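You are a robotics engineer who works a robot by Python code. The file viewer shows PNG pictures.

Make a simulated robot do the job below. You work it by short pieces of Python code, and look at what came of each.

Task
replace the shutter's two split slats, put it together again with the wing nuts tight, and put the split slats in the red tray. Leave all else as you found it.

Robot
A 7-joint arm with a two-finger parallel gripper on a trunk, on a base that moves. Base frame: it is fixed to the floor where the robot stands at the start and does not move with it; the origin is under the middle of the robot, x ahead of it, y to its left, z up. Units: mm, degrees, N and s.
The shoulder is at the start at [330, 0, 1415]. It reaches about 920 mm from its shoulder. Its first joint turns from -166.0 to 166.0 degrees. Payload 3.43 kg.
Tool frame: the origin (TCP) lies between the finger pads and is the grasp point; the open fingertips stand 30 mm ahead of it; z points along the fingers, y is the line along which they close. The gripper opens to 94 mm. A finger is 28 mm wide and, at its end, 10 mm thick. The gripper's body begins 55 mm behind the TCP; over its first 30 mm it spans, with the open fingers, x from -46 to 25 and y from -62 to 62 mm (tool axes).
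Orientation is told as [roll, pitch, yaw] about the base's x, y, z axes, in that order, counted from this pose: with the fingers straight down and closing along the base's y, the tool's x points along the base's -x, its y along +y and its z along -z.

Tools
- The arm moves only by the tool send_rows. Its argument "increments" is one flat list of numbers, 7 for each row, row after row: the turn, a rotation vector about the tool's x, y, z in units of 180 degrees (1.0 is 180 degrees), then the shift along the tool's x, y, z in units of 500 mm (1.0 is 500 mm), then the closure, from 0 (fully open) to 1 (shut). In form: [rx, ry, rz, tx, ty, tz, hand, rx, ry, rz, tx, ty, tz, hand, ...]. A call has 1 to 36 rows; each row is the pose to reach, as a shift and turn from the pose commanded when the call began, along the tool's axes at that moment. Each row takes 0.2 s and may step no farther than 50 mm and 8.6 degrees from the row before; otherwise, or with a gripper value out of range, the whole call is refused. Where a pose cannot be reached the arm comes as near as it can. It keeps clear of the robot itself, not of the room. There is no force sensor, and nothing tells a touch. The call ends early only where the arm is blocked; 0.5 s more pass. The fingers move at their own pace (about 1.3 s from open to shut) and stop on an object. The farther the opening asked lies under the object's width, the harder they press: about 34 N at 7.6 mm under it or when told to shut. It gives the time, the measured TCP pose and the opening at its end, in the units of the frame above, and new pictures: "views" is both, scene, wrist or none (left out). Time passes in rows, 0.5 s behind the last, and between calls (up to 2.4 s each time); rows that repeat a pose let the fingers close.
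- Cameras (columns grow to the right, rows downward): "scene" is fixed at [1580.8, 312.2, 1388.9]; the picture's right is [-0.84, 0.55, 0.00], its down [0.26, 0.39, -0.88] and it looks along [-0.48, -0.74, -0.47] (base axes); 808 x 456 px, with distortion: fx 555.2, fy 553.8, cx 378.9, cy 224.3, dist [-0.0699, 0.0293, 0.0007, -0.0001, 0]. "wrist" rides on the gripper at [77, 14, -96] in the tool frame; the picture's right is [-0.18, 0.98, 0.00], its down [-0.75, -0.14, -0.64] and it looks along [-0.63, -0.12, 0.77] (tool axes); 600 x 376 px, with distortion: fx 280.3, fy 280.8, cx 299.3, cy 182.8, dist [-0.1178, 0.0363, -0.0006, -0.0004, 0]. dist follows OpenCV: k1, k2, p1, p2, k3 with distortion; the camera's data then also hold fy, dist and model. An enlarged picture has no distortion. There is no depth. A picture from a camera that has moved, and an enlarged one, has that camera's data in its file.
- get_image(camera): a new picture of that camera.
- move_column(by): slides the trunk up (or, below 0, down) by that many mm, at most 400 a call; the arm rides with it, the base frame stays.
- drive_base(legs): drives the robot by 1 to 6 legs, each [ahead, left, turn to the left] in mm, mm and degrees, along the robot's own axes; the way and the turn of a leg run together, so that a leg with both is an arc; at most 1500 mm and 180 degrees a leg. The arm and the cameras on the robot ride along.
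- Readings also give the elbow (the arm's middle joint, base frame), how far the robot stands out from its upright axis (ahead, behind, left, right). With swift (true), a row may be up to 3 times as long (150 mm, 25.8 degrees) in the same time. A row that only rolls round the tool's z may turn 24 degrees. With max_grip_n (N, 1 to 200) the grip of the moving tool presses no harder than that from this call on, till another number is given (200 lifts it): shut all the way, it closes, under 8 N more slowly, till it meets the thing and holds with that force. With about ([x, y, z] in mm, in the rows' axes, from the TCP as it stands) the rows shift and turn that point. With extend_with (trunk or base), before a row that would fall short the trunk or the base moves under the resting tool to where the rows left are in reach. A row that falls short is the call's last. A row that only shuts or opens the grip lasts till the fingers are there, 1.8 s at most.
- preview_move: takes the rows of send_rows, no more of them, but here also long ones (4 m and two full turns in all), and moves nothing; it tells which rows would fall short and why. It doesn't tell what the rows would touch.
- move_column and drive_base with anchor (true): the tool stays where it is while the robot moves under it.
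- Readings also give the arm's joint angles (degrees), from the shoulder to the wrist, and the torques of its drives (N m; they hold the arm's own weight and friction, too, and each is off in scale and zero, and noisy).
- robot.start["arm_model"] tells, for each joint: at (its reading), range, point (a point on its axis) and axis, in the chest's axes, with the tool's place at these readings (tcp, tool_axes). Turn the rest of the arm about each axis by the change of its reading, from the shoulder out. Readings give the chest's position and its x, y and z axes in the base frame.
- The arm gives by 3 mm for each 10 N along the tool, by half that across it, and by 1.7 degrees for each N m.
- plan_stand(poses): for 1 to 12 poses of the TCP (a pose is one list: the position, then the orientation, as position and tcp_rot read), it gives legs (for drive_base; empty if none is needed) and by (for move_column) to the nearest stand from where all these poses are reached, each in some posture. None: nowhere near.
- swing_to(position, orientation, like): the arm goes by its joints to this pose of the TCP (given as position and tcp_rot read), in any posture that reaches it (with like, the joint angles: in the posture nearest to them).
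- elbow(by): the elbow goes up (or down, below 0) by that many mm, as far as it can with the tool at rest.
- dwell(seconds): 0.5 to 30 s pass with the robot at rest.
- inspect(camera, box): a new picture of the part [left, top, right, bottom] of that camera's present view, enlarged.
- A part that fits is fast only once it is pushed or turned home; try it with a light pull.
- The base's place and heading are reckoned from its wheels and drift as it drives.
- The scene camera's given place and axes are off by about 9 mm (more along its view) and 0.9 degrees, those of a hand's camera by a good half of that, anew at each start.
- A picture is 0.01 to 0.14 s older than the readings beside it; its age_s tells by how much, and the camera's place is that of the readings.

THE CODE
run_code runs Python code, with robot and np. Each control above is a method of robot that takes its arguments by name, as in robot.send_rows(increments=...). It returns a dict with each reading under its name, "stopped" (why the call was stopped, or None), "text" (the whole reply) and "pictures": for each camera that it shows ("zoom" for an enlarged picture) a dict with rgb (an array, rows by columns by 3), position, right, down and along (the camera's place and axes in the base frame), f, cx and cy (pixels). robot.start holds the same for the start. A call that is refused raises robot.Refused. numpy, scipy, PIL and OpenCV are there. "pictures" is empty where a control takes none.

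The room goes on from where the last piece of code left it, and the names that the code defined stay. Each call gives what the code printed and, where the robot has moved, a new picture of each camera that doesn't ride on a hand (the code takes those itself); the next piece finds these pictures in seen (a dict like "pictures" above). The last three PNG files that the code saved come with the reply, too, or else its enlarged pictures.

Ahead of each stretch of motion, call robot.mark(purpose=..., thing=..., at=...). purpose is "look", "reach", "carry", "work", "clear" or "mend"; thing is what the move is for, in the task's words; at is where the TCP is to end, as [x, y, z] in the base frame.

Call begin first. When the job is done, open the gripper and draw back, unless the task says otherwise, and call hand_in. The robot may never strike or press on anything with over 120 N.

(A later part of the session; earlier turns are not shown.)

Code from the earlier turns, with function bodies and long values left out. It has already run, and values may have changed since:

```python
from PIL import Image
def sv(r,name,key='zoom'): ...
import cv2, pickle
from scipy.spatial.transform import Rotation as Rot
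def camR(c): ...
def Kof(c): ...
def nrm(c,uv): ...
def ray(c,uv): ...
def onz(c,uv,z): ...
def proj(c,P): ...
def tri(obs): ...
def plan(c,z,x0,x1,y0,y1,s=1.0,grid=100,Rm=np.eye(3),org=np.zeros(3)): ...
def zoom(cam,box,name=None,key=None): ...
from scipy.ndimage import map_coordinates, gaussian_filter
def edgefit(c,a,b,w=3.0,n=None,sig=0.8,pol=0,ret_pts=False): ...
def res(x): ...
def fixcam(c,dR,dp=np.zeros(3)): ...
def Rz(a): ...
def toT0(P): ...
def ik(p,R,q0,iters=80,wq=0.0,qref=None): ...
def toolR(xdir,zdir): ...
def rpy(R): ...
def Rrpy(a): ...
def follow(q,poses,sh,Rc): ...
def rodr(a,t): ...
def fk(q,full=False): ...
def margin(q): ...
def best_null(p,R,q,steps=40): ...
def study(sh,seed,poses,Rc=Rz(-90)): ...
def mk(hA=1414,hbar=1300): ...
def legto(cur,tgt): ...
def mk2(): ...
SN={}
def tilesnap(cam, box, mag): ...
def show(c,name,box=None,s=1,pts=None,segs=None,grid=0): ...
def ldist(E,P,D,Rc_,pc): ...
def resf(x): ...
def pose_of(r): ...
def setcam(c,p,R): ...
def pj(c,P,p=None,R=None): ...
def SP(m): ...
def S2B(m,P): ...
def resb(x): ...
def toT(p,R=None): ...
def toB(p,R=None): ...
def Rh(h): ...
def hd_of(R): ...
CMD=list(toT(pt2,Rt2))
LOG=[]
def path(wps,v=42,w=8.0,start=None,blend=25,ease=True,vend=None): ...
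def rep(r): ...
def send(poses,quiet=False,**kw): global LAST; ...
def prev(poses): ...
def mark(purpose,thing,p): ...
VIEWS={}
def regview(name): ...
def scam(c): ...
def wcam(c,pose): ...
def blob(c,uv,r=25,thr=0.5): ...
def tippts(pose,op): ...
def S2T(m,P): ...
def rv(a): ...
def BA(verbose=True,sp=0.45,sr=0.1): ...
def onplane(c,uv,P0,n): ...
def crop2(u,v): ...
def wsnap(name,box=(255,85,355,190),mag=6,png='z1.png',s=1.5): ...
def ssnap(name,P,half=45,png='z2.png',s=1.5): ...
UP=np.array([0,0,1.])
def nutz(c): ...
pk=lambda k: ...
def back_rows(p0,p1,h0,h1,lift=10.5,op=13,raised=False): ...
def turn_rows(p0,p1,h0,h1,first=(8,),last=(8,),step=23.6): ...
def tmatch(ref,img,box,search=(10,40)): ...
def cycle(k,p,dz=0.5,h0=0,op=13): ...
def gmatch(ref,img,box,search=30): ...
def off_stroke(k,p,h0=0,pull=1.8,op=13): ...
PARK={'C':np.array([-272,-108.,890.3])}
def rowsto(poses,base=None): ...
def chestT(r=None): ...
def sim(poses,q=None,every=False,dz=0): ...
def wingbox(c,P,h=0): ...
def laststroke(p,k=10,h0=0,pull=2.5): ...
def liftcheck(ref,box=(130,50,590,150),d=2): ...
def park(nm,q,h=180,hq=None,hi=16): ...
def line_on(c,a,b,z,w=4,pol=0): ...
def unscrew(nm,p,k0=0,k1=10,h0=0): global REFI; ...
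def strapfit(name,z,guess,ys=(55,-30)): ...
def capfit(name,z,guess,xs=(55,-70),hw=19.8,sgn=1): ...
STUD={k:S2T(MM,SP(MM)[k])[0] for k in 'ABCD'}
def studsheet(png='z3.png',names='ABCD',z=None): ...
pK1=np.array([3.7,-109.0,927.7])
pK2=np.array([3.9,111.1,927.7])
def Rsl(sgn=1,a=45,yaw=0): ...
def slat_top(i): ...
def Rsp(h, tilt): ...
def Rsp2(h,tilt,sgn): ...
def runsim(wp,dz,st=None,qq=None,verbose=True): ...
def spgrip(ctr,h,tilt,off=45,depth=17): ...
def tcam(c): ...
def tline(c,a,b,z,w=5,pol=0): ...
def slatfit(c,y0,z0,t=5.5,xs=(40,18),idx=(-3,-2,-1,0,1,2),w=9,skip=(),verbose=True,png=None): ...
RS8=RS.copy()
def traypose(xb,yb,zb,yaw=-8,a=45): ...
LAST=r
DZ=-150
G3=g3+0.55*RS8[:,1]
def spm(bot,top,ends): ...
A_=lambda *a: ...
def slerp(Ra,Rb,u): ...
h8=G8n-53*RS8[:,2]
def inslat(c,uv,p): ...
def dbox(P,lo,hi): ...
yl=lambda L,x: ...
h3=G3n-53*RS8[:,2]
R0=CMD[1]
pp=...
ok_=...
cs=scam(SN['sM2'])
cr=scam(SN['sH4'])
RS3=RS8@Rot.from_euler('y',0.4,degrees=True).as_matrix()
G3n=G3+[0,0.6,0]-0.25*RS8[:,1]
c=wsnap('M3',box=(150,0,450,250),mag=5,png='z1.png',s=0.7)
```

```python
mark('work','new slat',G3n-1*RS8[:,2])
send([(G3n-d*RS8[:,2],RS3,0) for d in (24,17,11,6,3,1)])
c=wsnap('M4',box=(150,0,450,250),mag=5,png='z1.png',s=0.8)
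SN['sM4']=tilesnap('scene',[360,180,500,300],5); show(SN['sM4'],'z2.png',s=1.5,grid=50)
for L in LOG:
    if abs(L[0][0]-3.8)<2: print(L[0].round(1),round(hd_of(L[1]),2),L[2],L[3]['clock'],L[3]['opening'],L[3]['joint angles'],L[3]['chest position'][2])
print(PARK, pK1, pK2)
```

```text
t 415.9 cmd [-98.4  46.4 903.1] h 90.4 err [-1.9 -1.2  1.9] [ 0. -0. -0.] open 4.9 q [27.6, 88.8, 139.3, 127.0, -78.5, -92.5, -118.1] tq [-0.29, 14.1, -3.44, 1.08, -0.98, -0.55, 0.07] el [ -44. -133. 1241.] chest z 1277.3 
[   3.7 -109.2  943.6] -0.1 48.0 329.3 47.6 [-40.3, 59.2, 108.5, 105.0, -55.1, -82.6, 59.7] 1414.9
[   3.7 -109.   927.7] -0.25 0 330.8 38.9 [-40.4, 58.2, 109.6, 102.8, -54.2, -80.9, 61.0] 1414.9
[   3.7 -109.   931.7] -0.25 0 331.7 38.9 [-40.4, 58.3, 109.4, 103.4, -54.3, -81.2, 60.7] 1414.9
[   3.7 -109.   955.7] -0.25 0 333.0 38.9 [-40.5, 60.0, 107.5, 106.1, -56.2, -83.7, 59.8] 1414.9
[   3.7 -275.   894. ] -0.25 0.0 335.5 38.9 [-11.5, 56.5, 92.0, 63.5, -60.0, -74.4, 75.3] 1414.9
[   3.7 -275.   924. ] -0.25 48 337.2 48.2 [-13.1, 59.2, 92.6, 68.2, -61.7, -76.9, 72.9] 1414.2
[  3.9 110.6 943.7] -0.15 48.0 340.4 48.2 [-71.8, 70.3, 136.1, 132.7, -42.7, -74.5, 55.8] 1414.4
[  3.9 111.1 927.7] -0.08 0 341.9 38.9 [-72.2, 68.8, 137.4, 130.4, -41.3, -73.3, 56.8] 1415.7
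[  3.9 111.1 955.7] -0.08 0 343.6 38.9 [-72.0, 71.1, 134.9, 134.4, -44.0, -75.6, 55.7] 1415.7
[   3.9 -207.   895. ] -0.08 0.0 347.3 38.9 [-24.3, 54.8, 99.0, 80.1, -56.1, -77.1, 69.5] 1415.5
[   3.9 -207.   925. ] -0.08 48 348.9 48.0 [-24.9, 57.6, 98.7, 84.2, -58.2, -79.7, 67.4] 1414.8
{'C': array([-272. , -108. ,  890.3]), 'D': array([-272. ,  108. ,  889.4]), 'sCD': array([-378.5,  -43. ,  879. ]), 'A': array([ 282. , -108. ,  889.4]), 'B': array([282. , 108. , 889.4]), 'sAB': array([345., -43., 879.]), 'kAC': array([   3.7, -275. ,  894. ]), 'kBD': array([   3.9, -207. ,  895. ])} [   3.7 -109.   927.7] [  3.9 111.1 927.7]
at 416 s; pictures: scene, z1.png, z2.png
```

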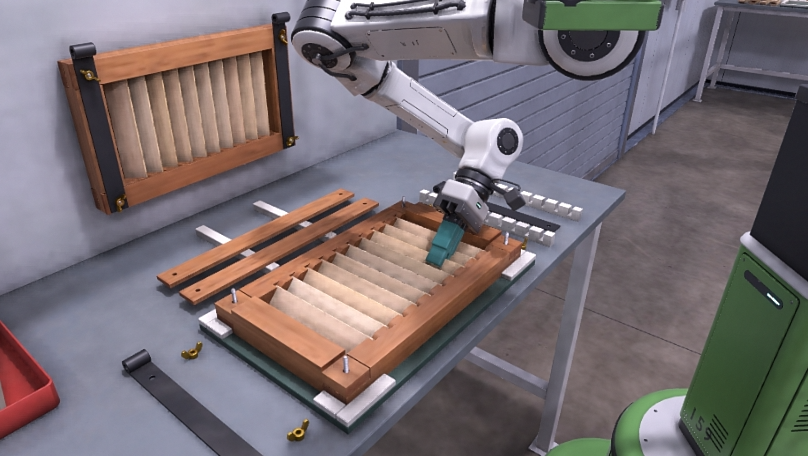

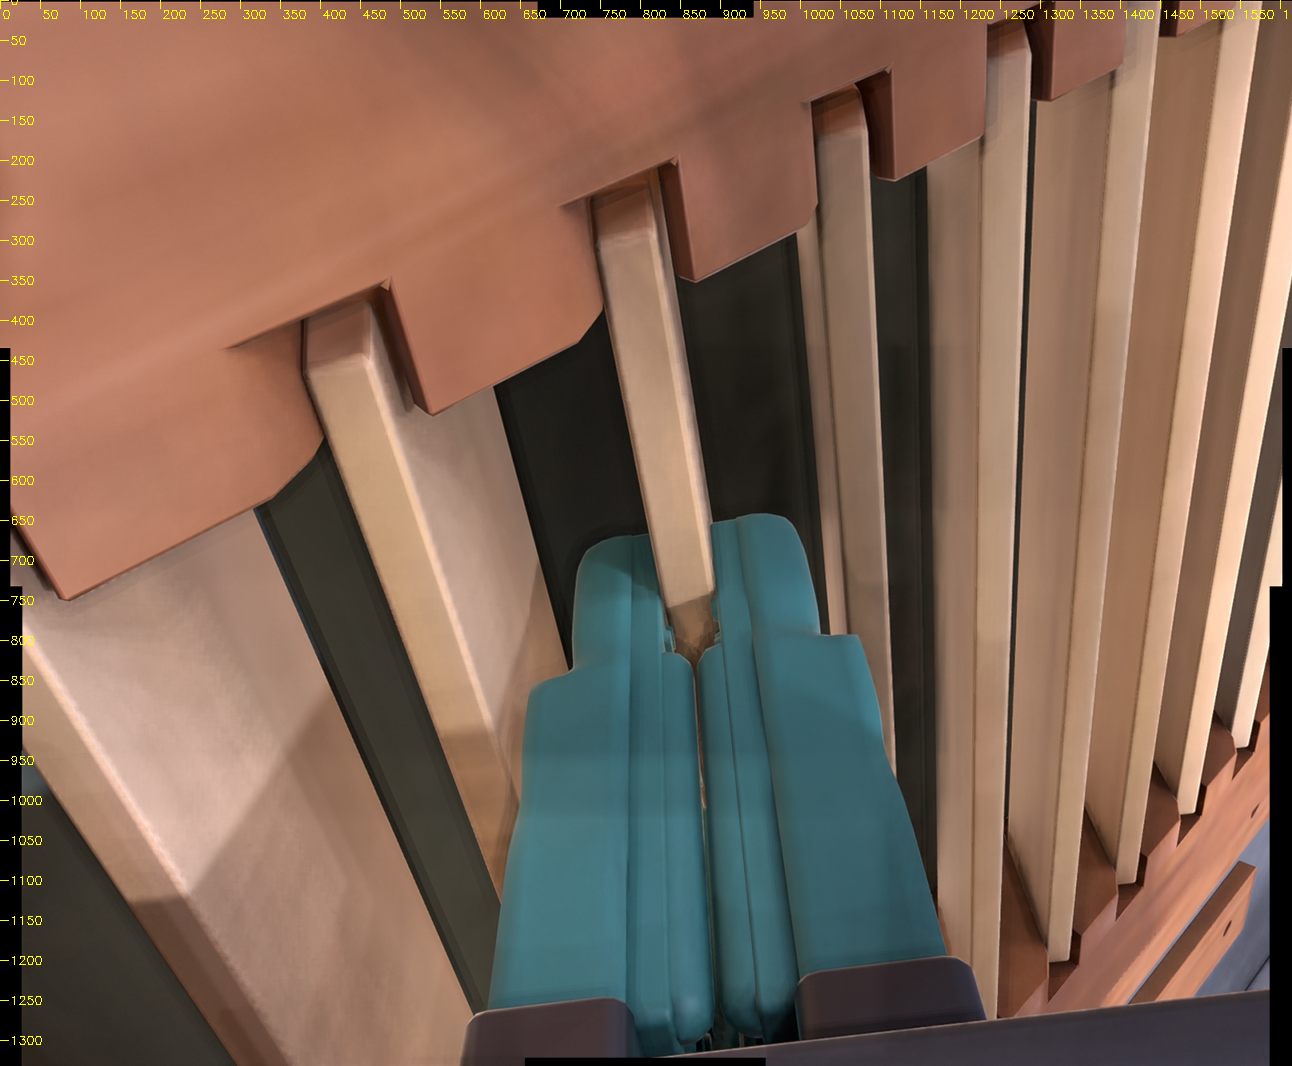

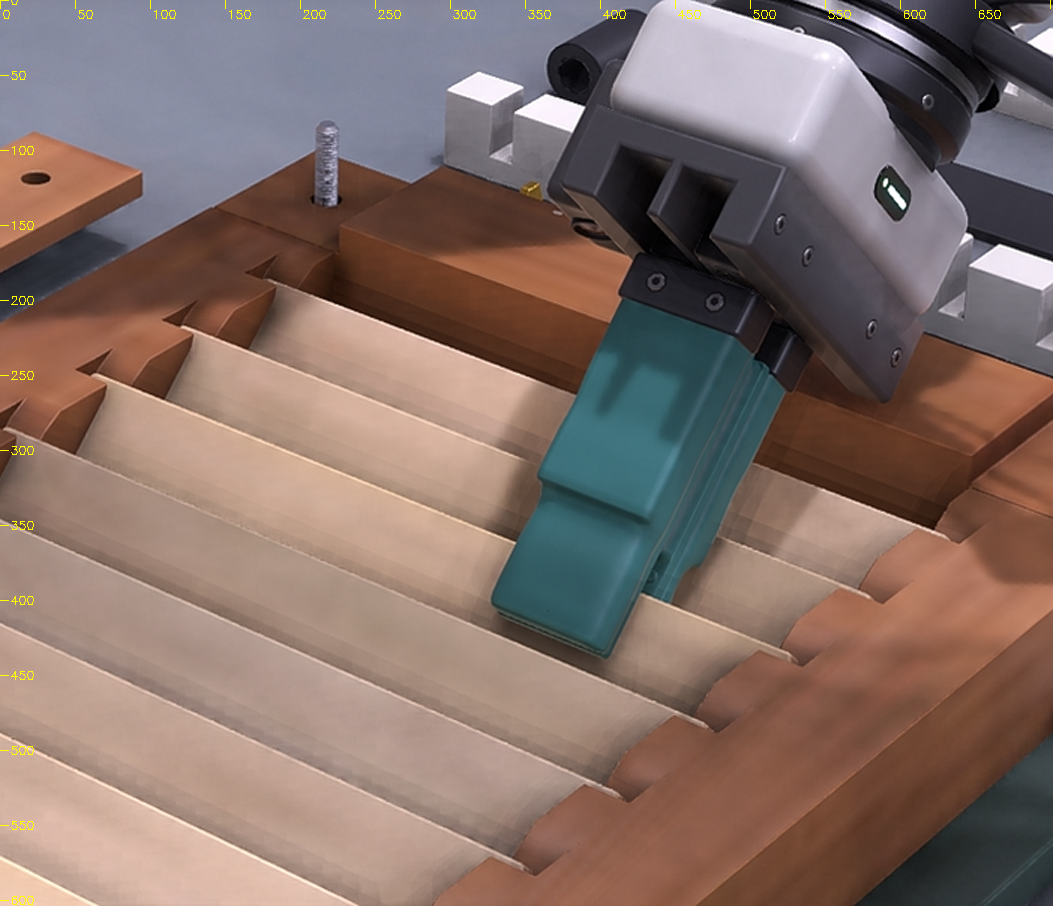

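```python
p0=G3n-3*RS8[:,2]
pre=[(p0,RS3,8.5),(p0-5*RS8[:,2],RS3,8.5),(p0-14*RS8[:,2],RS3,8.5)]
qk=PARK['kBD']; Rk=Rh(-0.08)
pp=path([(p0-48*RS8[:,2],RS3,8.5,22),([-90,-70,975],slerp(RS3,Rk,0.45),26),(qk+62*UP,Rk,48),(qk+30*UP,Rk,48,18)],start=pre[-1],blend=35,v=40,w=7.8)
s_=sim(pre+pp,dz=DZ+13); print(all(o[1] for o in s_),s_[-1][0].round(0),min(o[2][1] for o in s_)); prev(pre+pp)
mark('clear','new slat',pp[1][0]); send(pre+pp[:2],quiet=True)
mark('reach','cover strip',qk); send(pp[2:])
print(SN['L5']['rgb'].shape,SN['L5']['f'],SN['L5']['cx'],VIEWS['L5']['cmd'][0])
c=wsnap('U0',box=(150,0,450,250),mag=4,png='z1.png',s=0.9); show(SN['L5'],'z3.png',s=0.9*c['f']/SN['L5']['f'],grid=50)
SN['sU0']=tilesnap('scene',[255,190,520,370],5); show(SN['sU0'],'z2.png',s=1.1,grid=50)
```

```text
True [ -12.  103.  131.   96. -102.  -49.   57.] -138.2579702387187
20 rows: every row is in reach
t 421.4 cmd [   3.9 -207.   925. ] h -0.1 err [ 0.3 -1.4  1.1] [0.2 0.1 0.2] open 47.3 q [-16.6, 95.7, 120.3, 95.9, -93.3, -59.6, 55.0] tq [0.44, 19.22, -7.17, -1.79, -0.82, -0.03, 0.06] el [ 188.   10. 1294.] chest z 1277.9 
(1098, 1970, 3) 1121.2 1320.6314148675388 [   3.9 -207.   925. ]
at 421 s; pictures: scene, z1.png, z3.png, z2.png
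```

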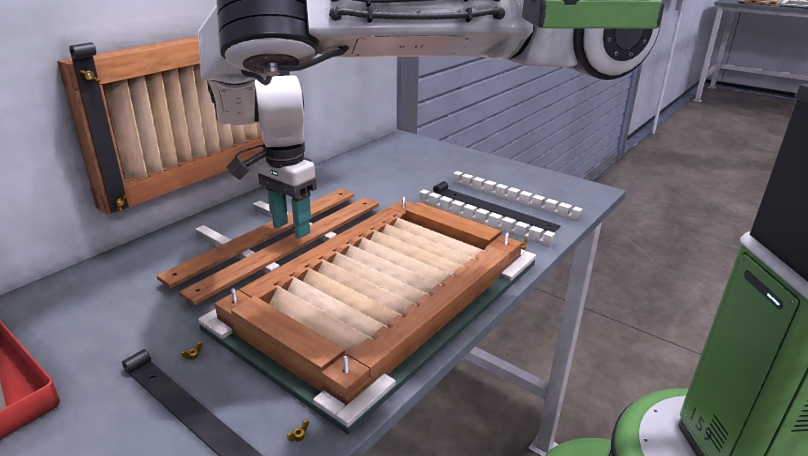

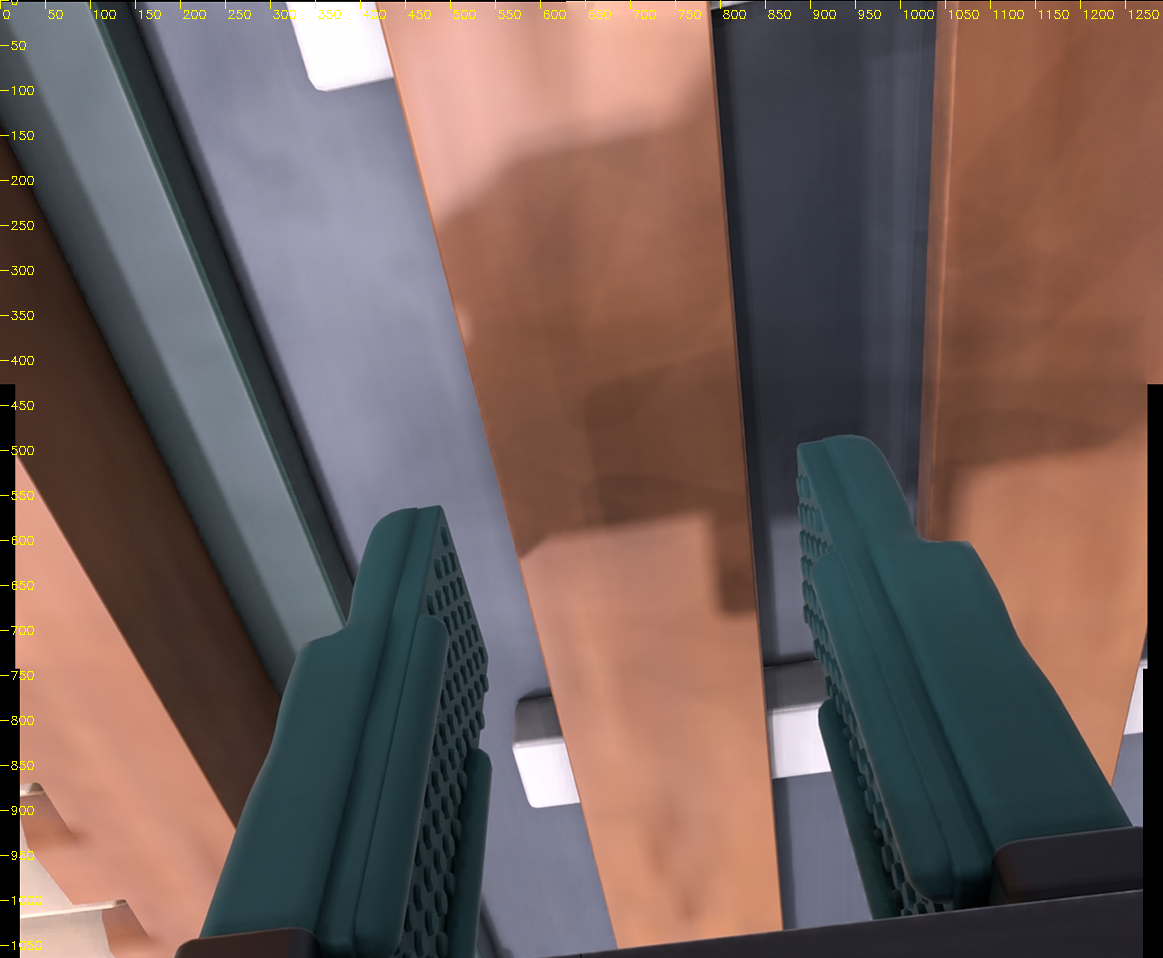

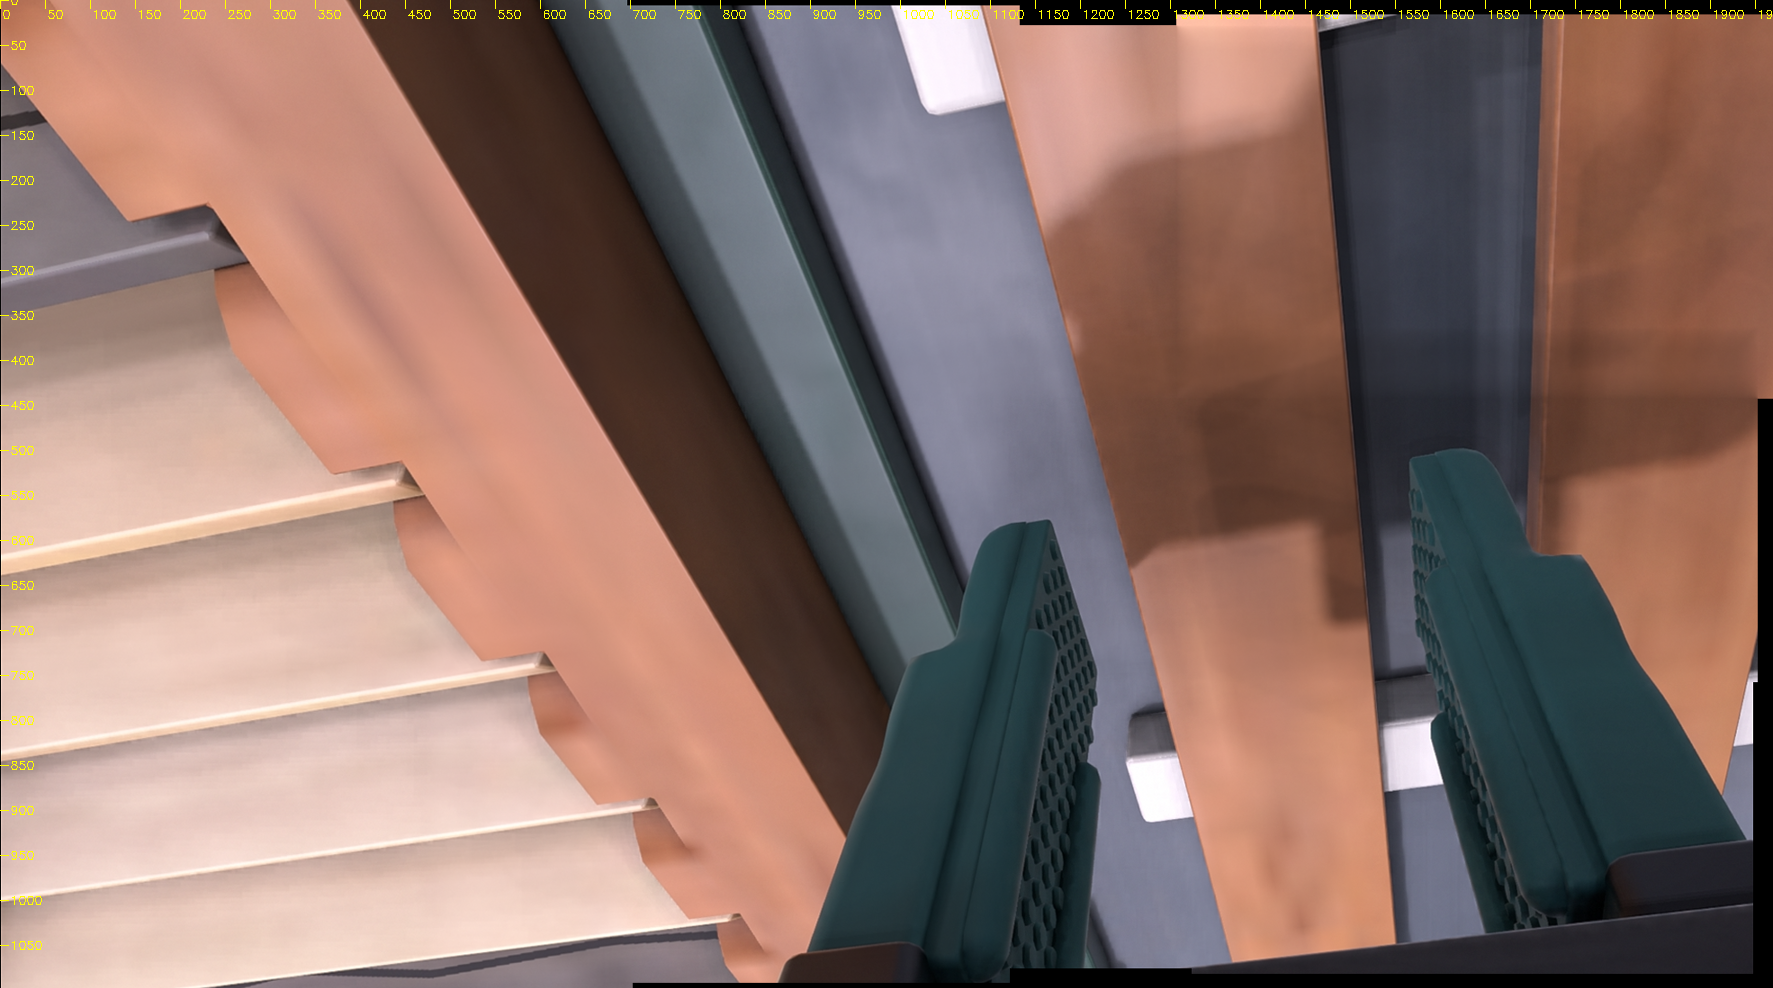

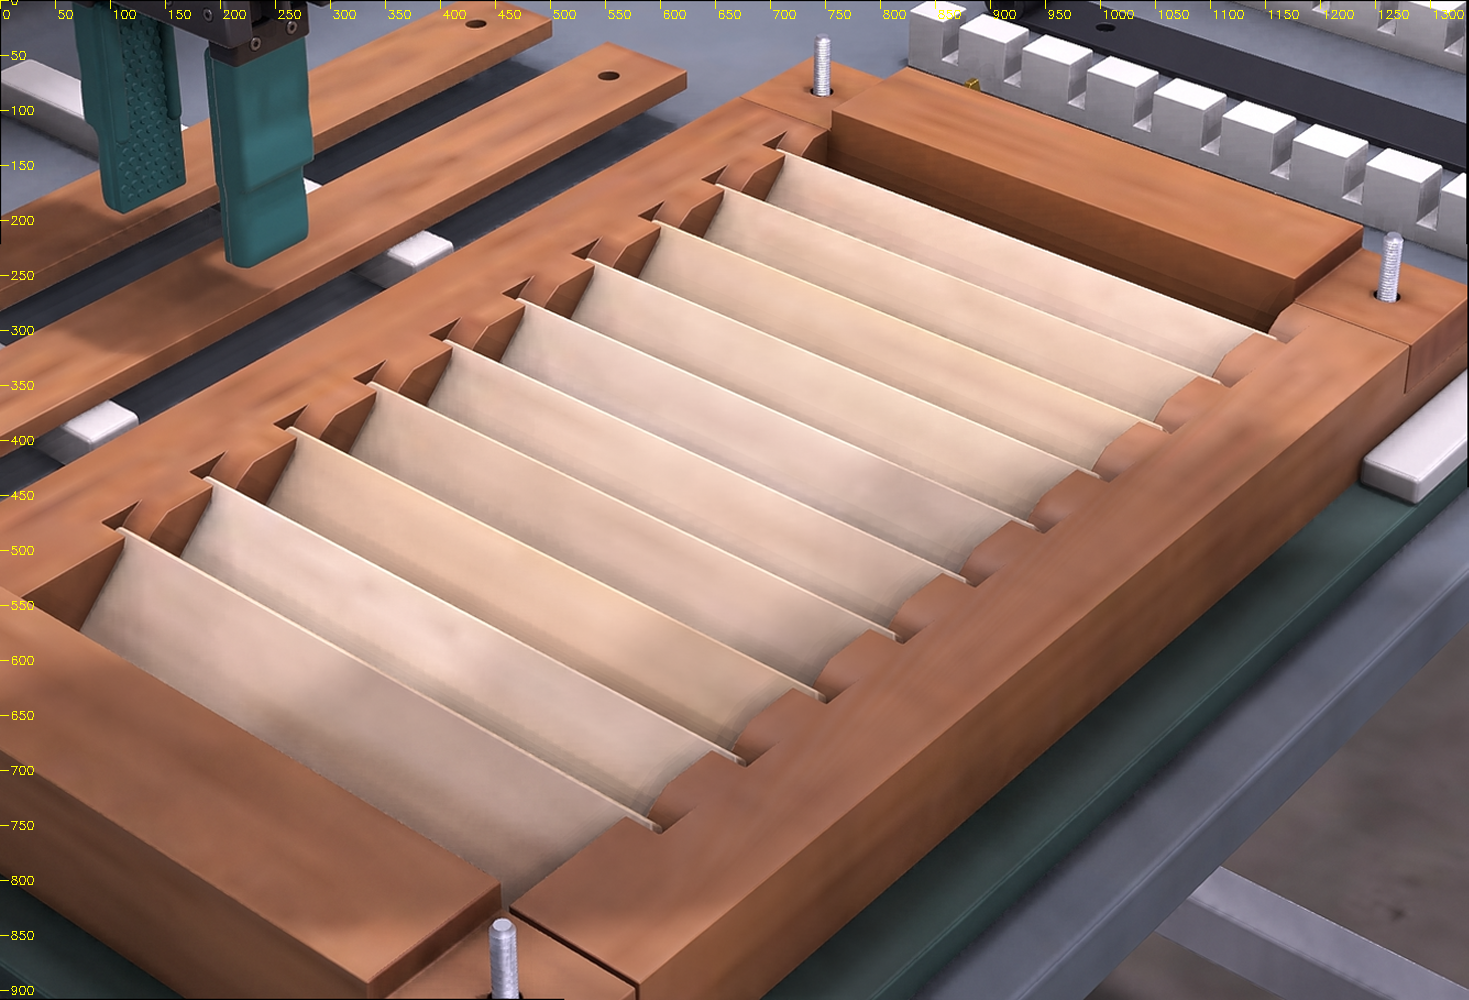

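```python
cs=scam(SN['sU0'])
for i in range(1,11):
    xu=1033.0-32.0*(10-i)-896.2
    a,b=pj(cs,[[xu-4.0,-80,892.2],[xu-4.0,80,892.2]])
    P,an,sd=line_on(cs,a,b,892.2,w=4.5); print(i,(P[:,0]-(xu-4)).round(2),sd,end=' | ')
print()
capfit('U0',870.4,(3.9,-207)); capfit('L5',870.4,(3.9,-207))
def holefit(c,P,z,rad=4.0,dark=0.5):
    # centre of a dark hole near P on the plane z (ortho-rectified patch)
    g_=np.arange(-10,10.01,0.1); X,Y=np.meshgrid(P[0]+g_,P[1]+g_); uv=pj(c,np.c_[X.ravel(),Y.ravel(),np.full(X.size,z)])
    I=np.stack([map_coordinates(c['rgb'][...,k].astype(float),[uv[:,1],uv[:,0]],order=1).reshape(X.shape) for k in range(3)],-1)
    G=I.mean(2); gy,gx=np.gradient(gaussian_filter(G,2)); best=None; th=np.linspace(0,2*np.pi,72,endpoint=False)
    def sc(x):
        xx=(x[0]+x[2]*np.cos(th)+10)/0.1; yy=(x[1]+x[2]*np.sin(th)+10)/0.1
        v=map_coordinates(gx,[yy,xx],order=1)*np.cos(th)+map_coordinates(gy,[yy,xx],order=1)*np.sin(th); return -np.sqrt(np.abs(v)+1e-6).mean()
    cand=[(sc([a,b,rad]),a,b) for a in np.arange(-4.5,4.6,0.3) for b in np.arange(-4.5,4.6,0.3)]; s0,a,b=min(cand)
    from scipy.optimize import minimize
    x=minimize(sc,[a,b,rad],method='Nelder-Mead').x
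    im=cv2.resize(I.clip(0,255).astype(np.uint8),None,fx=2,fy=2); cv2.circle(im,(int((x[0]+10)*20),int((x[1]+10)*20)),int(x[2]*20),(0,255,0),1)
    return np.array([P[0]+x[0],P[1]+x[1]]),round(x[2],2),im
ims=[]
for nm,P in (('BD-',(-193.7,-207.3)),('BD+',(201.9,-207.6)),('AC-',(-194.1,-274.8)),('AC+',(201.5,-275.5))):
    c_=ssnap('u',np.array([P[0],P[1],870.4]),png=None); o=holefit(c_,P,870.4); print(nm,o[0].round(2),o[1]); ims.append(o[2])
Image.fromarray(np.hstack(ims)).save('z1.png')
old={k:SN['st'+k] for k in 'ABCD'}
st=studsheet('z2.png')
for k in 'ABCD':
    u=pj(st[k],STUD[k])[0]; print(k,gmatch(old[k]['rgb'],st[k]['rgb'],(int(u[0])-20,int(u[1])-12,int(u[0])+20,int(u[1])+25),search=8))
show(SN['sL3'],'z3.png',s=1.2,grid=50)
```

```text
1 [-1.63 -1.02] 0.05 | 2 [-1.48 -0.94] 0.07 | 3 [-1.69 -1.17] 0.05 | 4 [-1.21 -0.65] 0.05 | 5 [-1.07 -0.58] 0.06 | 6 [-0.99 -0.38] 0.06 | 7 [-1.64 -1.02] 0.06 | 8 [-1.44 -0.91] 0.05 | 9 [-0.59 -0.07] 0.06 | 10 [-0.63 -0.09] 0.09 | 
[[58.86, -227.12, 870.4], [-26.54, -226.66, 870.4]] 179.69 0.09
[[48.3, -186.96, 870.4], [-66.25, -186.33, 870.4]] 179.68 0.17
centre -206.77029005053177 width 40.10938237341446 heading -0.31255135088335434
[[58.9, -226.76, 870.4], [-41.68, -226.71, 870.4]] 179.97 0.17
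[[47.95, -186.87, 870.4], [-66.15, -186.92, 870.4]] -179.97 0.18
centre -206.8095739824322 width 39.845267725712546 heading 0.0012338528909587136
BD- [-195.1  -209.09] 3.94
BD+ [ 201.9  -209.55] 3.91
AC- [-196.5 -278. ] 3.86
AC+ [ 200.28 -278.62] 3.94
A (array([ 0.5, -2.5]), 0.76)
B (array([0., 0.]), 0.55)
C (array([ 1., -1.]), 0.94)
D (array([0. , 0.5]), 0.88)
at 421 s; pictures: z1.png, z2.png, z3.png
```

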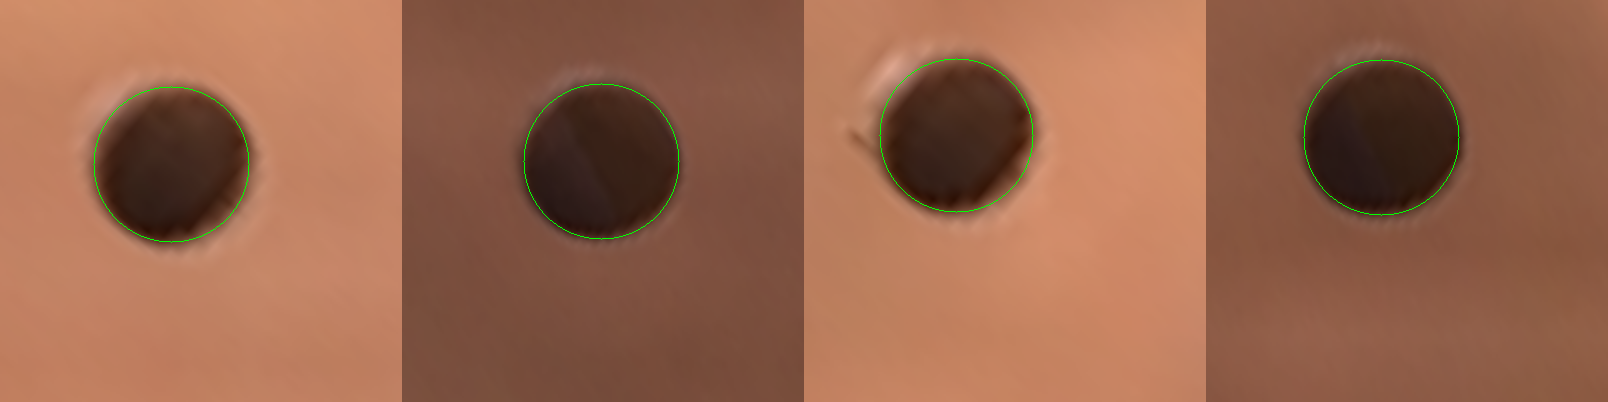

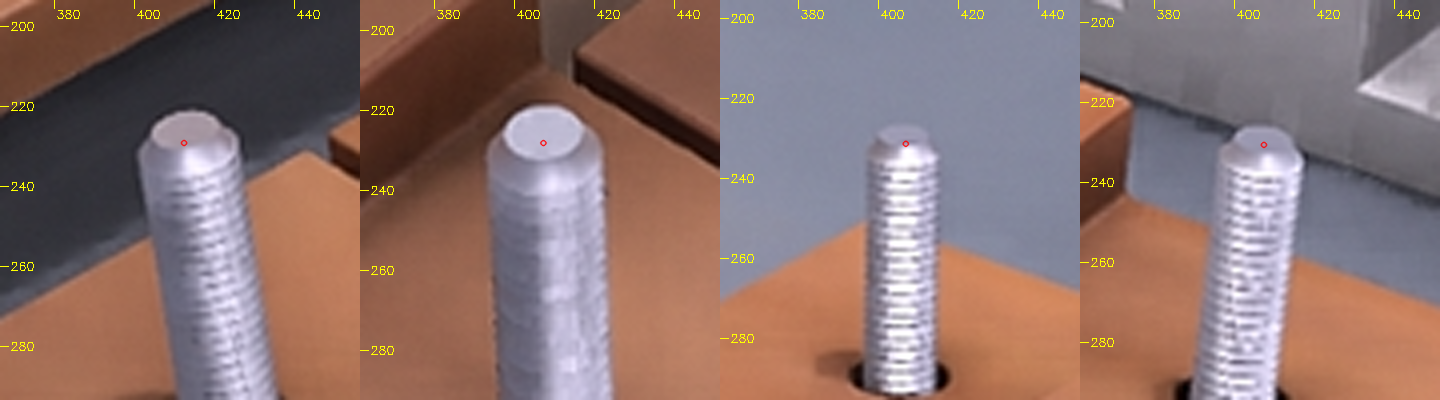

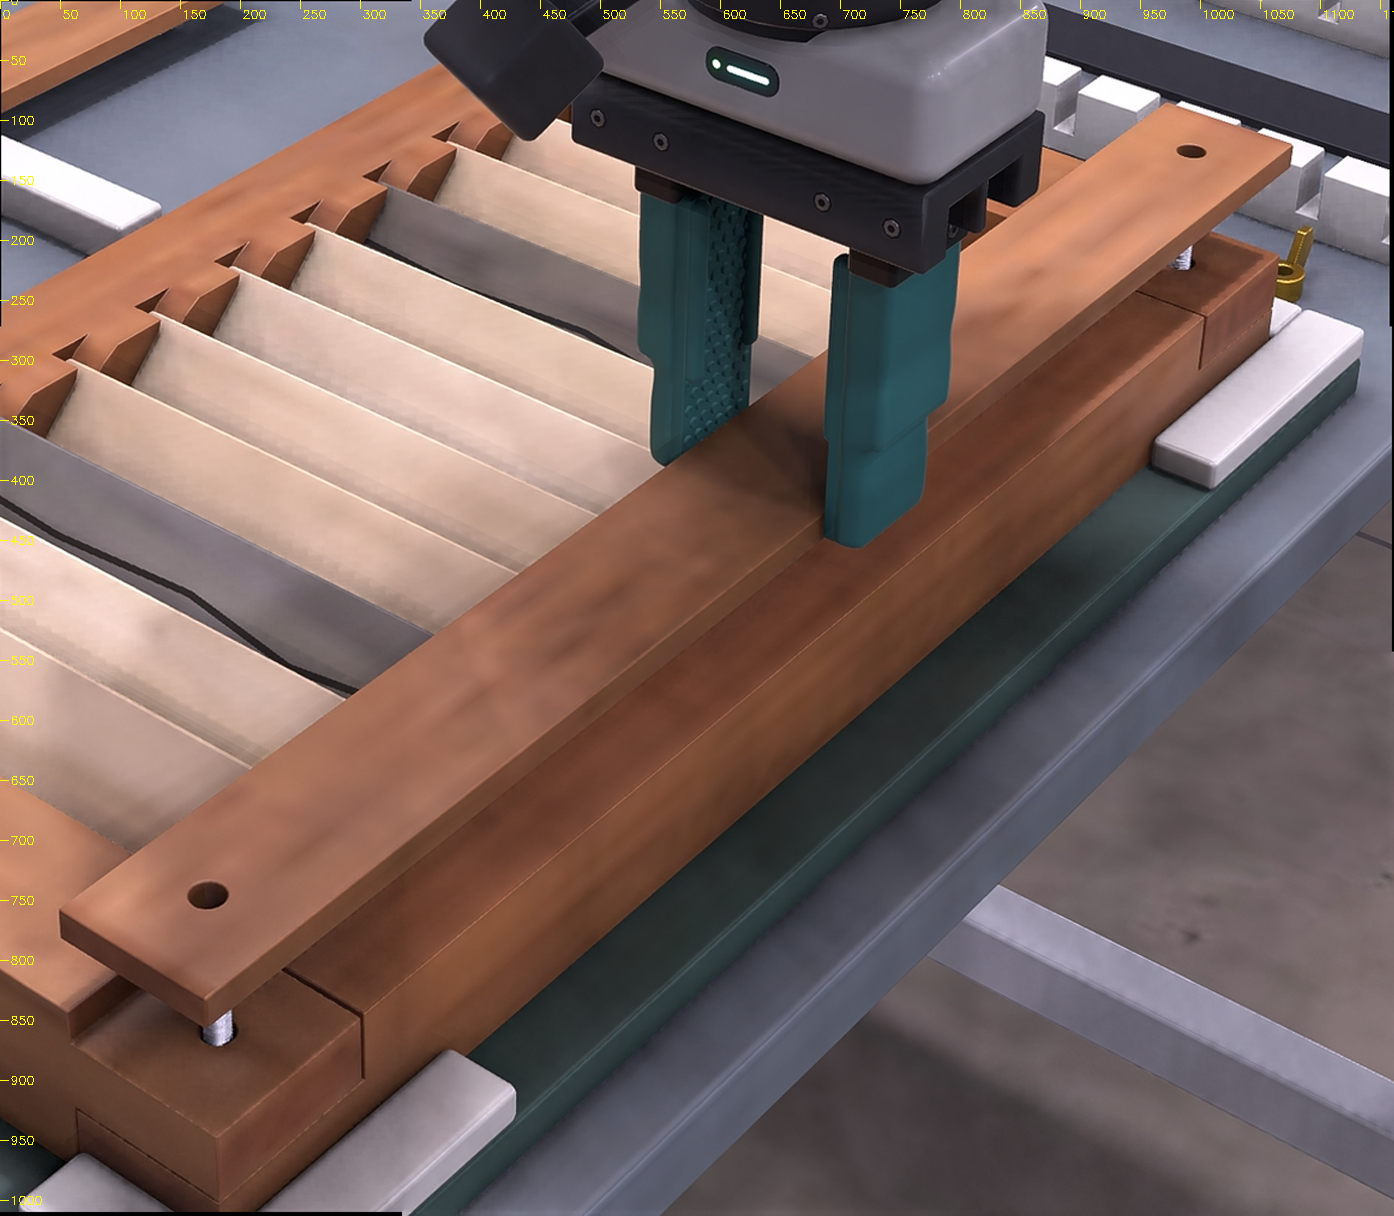

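```python
qk=np.array([3.9,-206.8,895.0]); Rk=Rh(-0.3)
mark('reach','cover strip',qk)
send([(qk+22*UP,Rk,48),(qk+11*UP,Rk,48),(qk+3*UP,Rk,48),(qk,Rk,47),(qk,Rk,0)])
c=wsnap('U1',box=(150,0,450,250),mag=4,png='z1.png',s=0.8)
SN['sU1']=tilesnap('scene',[150,180,400,320],5); show(SN['sU1'],'z2.png',s=1.1,grid=50)
print(LAST['trunk travel left (down, up)'])
```

```text
t 423.8 cmd [   3.9 -206.8  895. ] h -0.3 err [ 0.1 -0.5  1.2] [ 0.3 -0.  -0.3] open 39.1 q [-15.8, 92.3, 121.7, 93.6, -90.7, -58.5, 55.5] tq [0.03, 18.11, -7.24, -2.09, -0.61, -0.04, 0.17] el [ 186.    5. 1274.] chest z 1277.9 
[-471.0, 139.0]
at 424 s; pictures: scene, z1.png, z2.png
```

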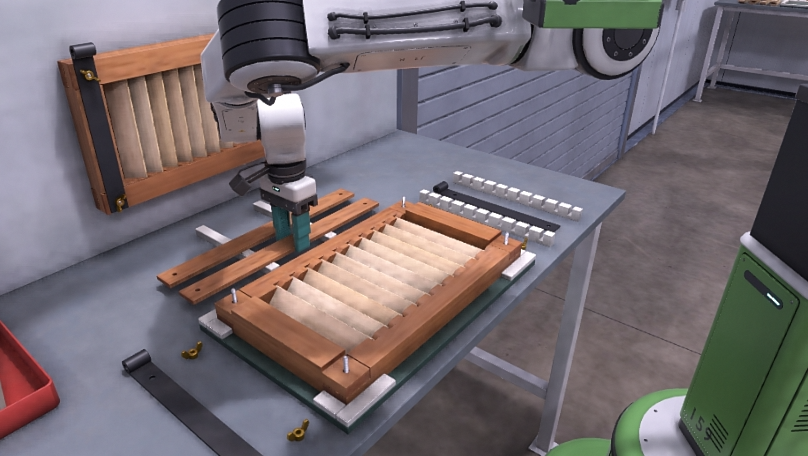

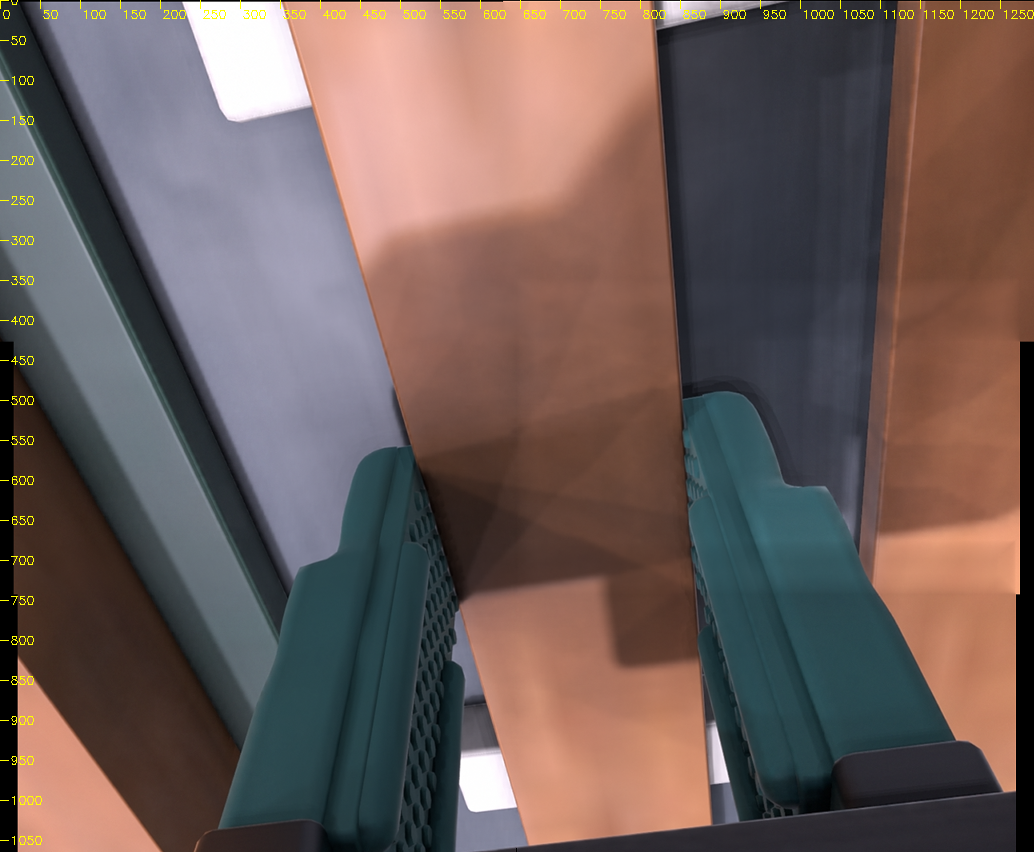

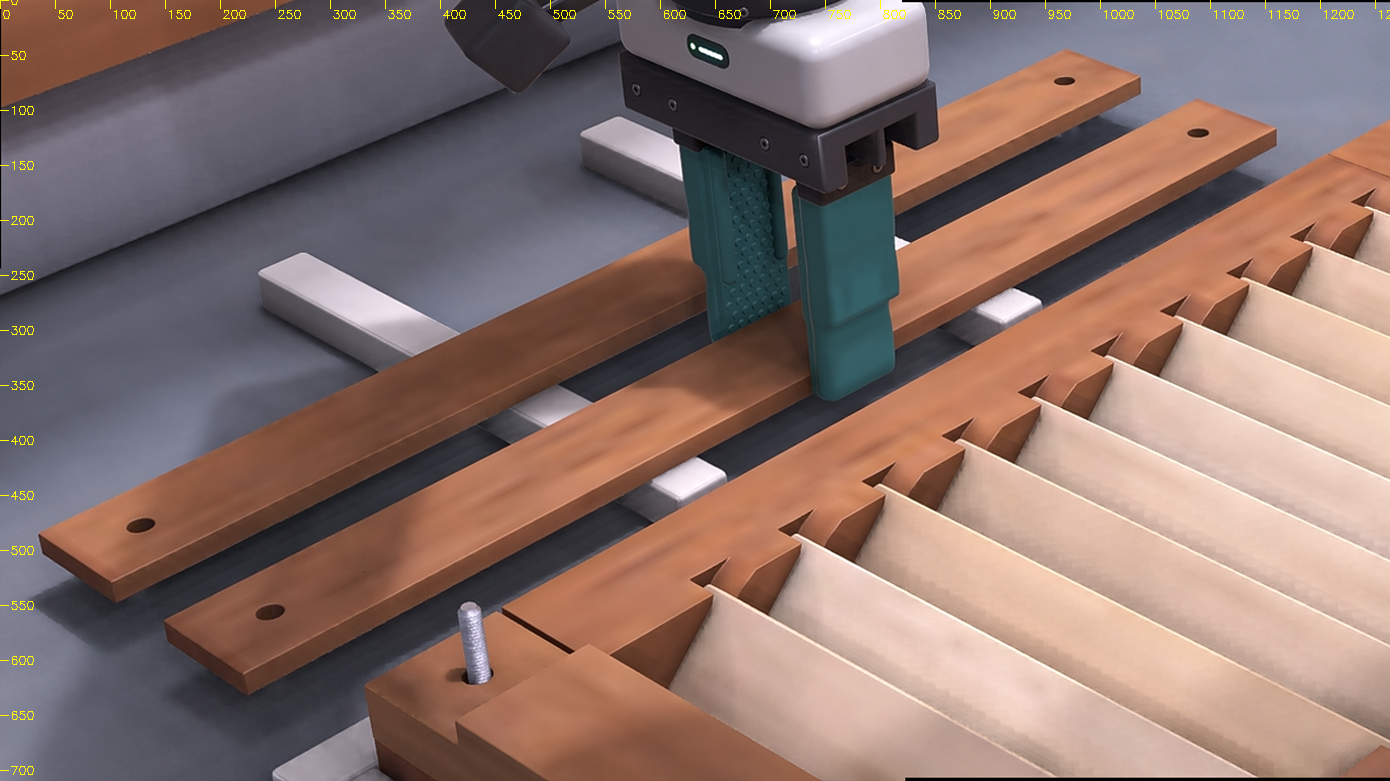

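```python
mark('carry','cover strip',pK2)
z0=LAST['position'][2]
LAST=robot.move_column(by=137); CMD[0]=CMD[0]+137*UP; DZ=0; rep(LAST); print(LAST['position'][2]-z0,LAST['trunk travel left (down, up)'])
assert abs(LAST['position'][2]-z0-137)<4 and LAST['opening']>37
Rk=Rh(-0.08)
pp=path([(pK2+[0,-20,52],Rk,0),(pK2+28*UP,Rk,0,12)],blend=30,v=36)
s_=sim(pp); print(all(o[1] for o in s_),s_[-1][0].round(0),s_[-1][2].round(0)); prev(pp)
send(pp)
SN['sU2']=tilesnap('scene',[310,200,540,400],5); show(SN['sU2'],'z1.png',s=1.2,grid=50)
def hovercheck(a,b,Ps,z):
    ims=[]
    for P in Ps:
        o1=holefit(scam(SN[a]),P,z); o2=holefit(scam(SN[b]),P,z); print('now',o1[0].round(2),o1[1],'ref',o2[0].round(2),o2[1],'diff',(o1[0]-o2[0]).round(2),'stud',P[:2]); ims+=[o1[2],o2[2]]
    Image.fromarray(np.hstack(ims)).save('z2.png')
hovercheck('sU2','sL3',[STUD['B'],STUD['D']],931.7)
```

```text
t 426.0 cmd [   3.9 -206.8 1032. ] h -0.3 err [-1.   0.1  1.6] [ 0.3 -0.   0. ] open 39.1 q [-15.7, 93.2, 122.2, 93.8, -91.6, -58.0, 55.6] tq [-0.38, 19.84, -7.48, -1.53, -0.98, -0.15, 0.15] el [ 185.    4. 1413.] chest z 1412.2 
137.39999999999986 [-608.0, 2.0]
True [-42.  88. 147. 135. -42. -55.  22.] [ 254.  170. 1373.]
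13 rows: every row is in reach
t 429.0 cmd [  3.9 111.1 955.7] h -0.1 err [-0.1 -1.   0.5] [0.1 0.  0.2] open 39.1 q [-46.5, 86.1, 144.2, 134.8, -43.3, -58.2, 27.5] tq [0.03, 13.28, -2.76, 2.49, -0.92, 0.01, 0.04] el [ 255.  198. 1358.] chest z 1413.6 
now [203.13 110.17] 4.02 ref [202.86 109.5 ] 3.99 diff [0.27 0.66] stud [201.85 109.85]
now [-192.66  108.52] 3.91 ref [-192.77  110.24] 3.93 diff [ 0.11 -1.72] stud [-193.708  110.533]
at 429 s; pictures: scene, z1.png, z2.png
```

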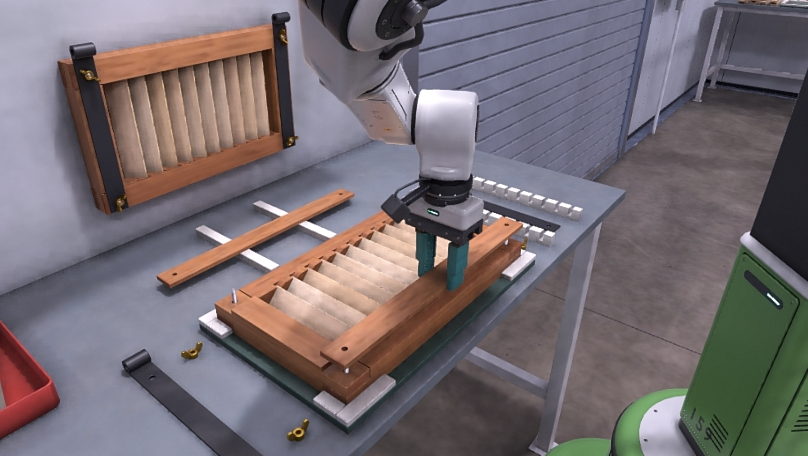

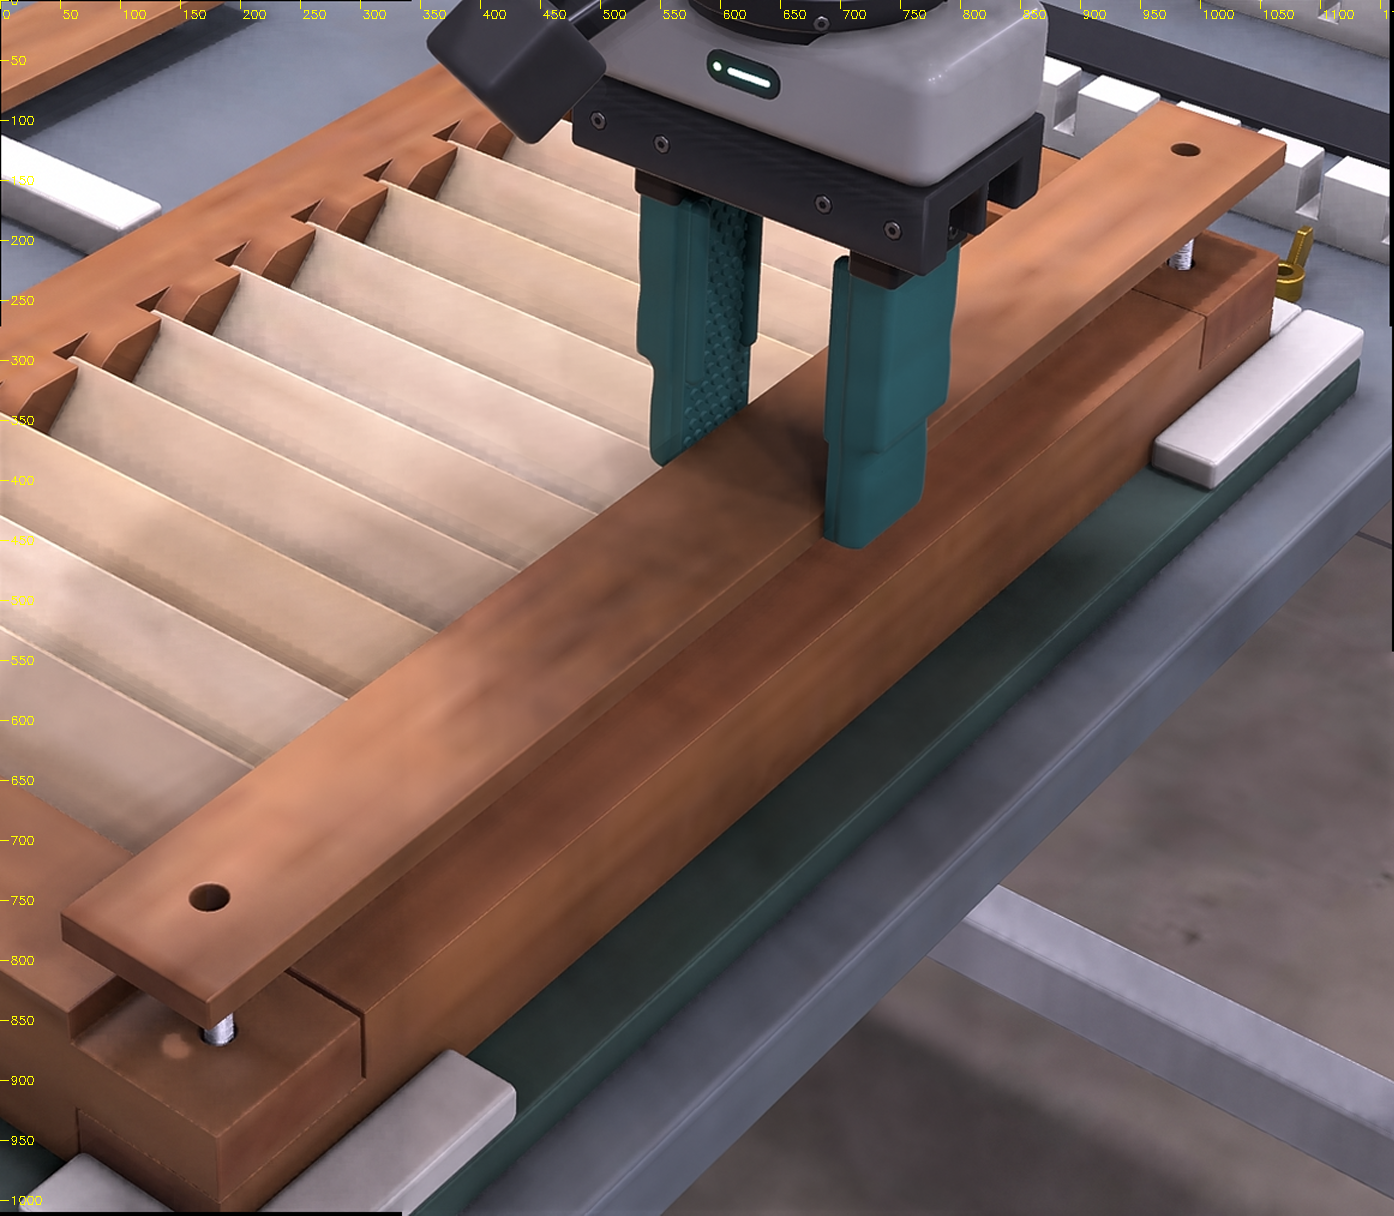

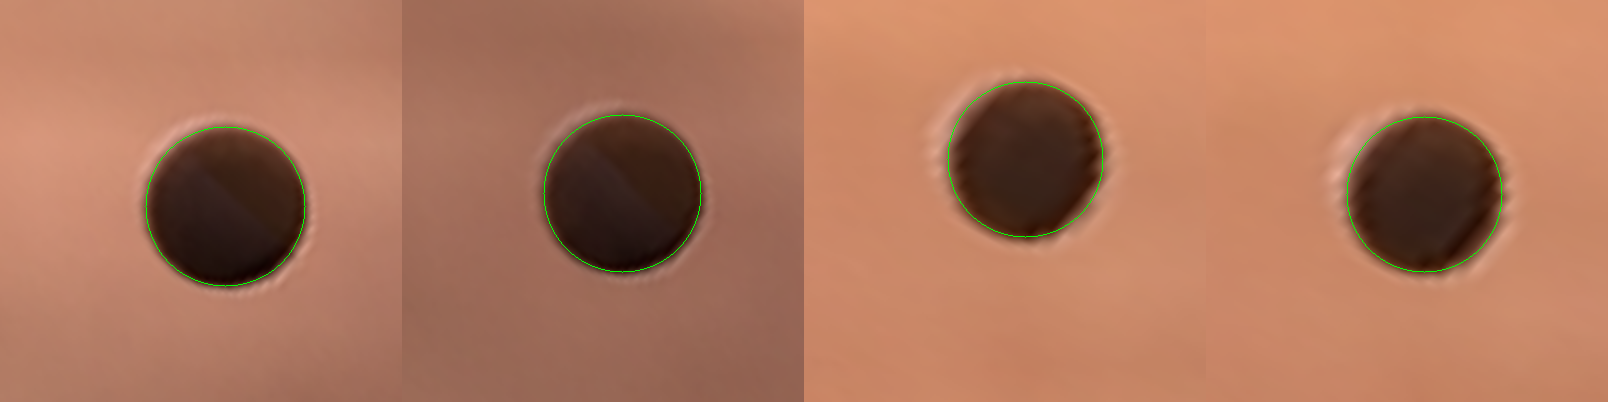

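```python
pk=pK2+[-0.5,0.7,0]; Rk=Rh(-0.08-0.36)
mark('carry','cover strip',pk)
send([(pk+25.5*UP,Rk,0),(pk+23*UP,Rk,0)])
SN['sU3']=tilesnap('scene',[310,200,540,400],5); show(SN['sU3'],'z1.png',s=1.2,grid=50)
for P in (STUD['B'],STUD['D']): o=holefit(scam(SN['sU3']),P,926.7); print(o[0].round(2),o[1],P[:2])
```

```text
t 429.6 cmd [  3.4 111.8 950.7] h -0.4 err [-0.1 -0.3  1.2] [0.  0.  0.1] open 39.1 q [-46.4, 85.8, 144.8, 134.3, -42.7, -57.9, 27.9] tq [0.01, 13.63, -2.69, 3.08, -0.82, 0.04, 0.14] el [ 254.  197. 1355.] chest z 1413.5 
[202.94 109.3 ] 4.03 [201.85 109.85]
[-193.54  111.1 ] 3.94 [-193.708  110.533]
at 430 s; pictures: scene, z1.png
```

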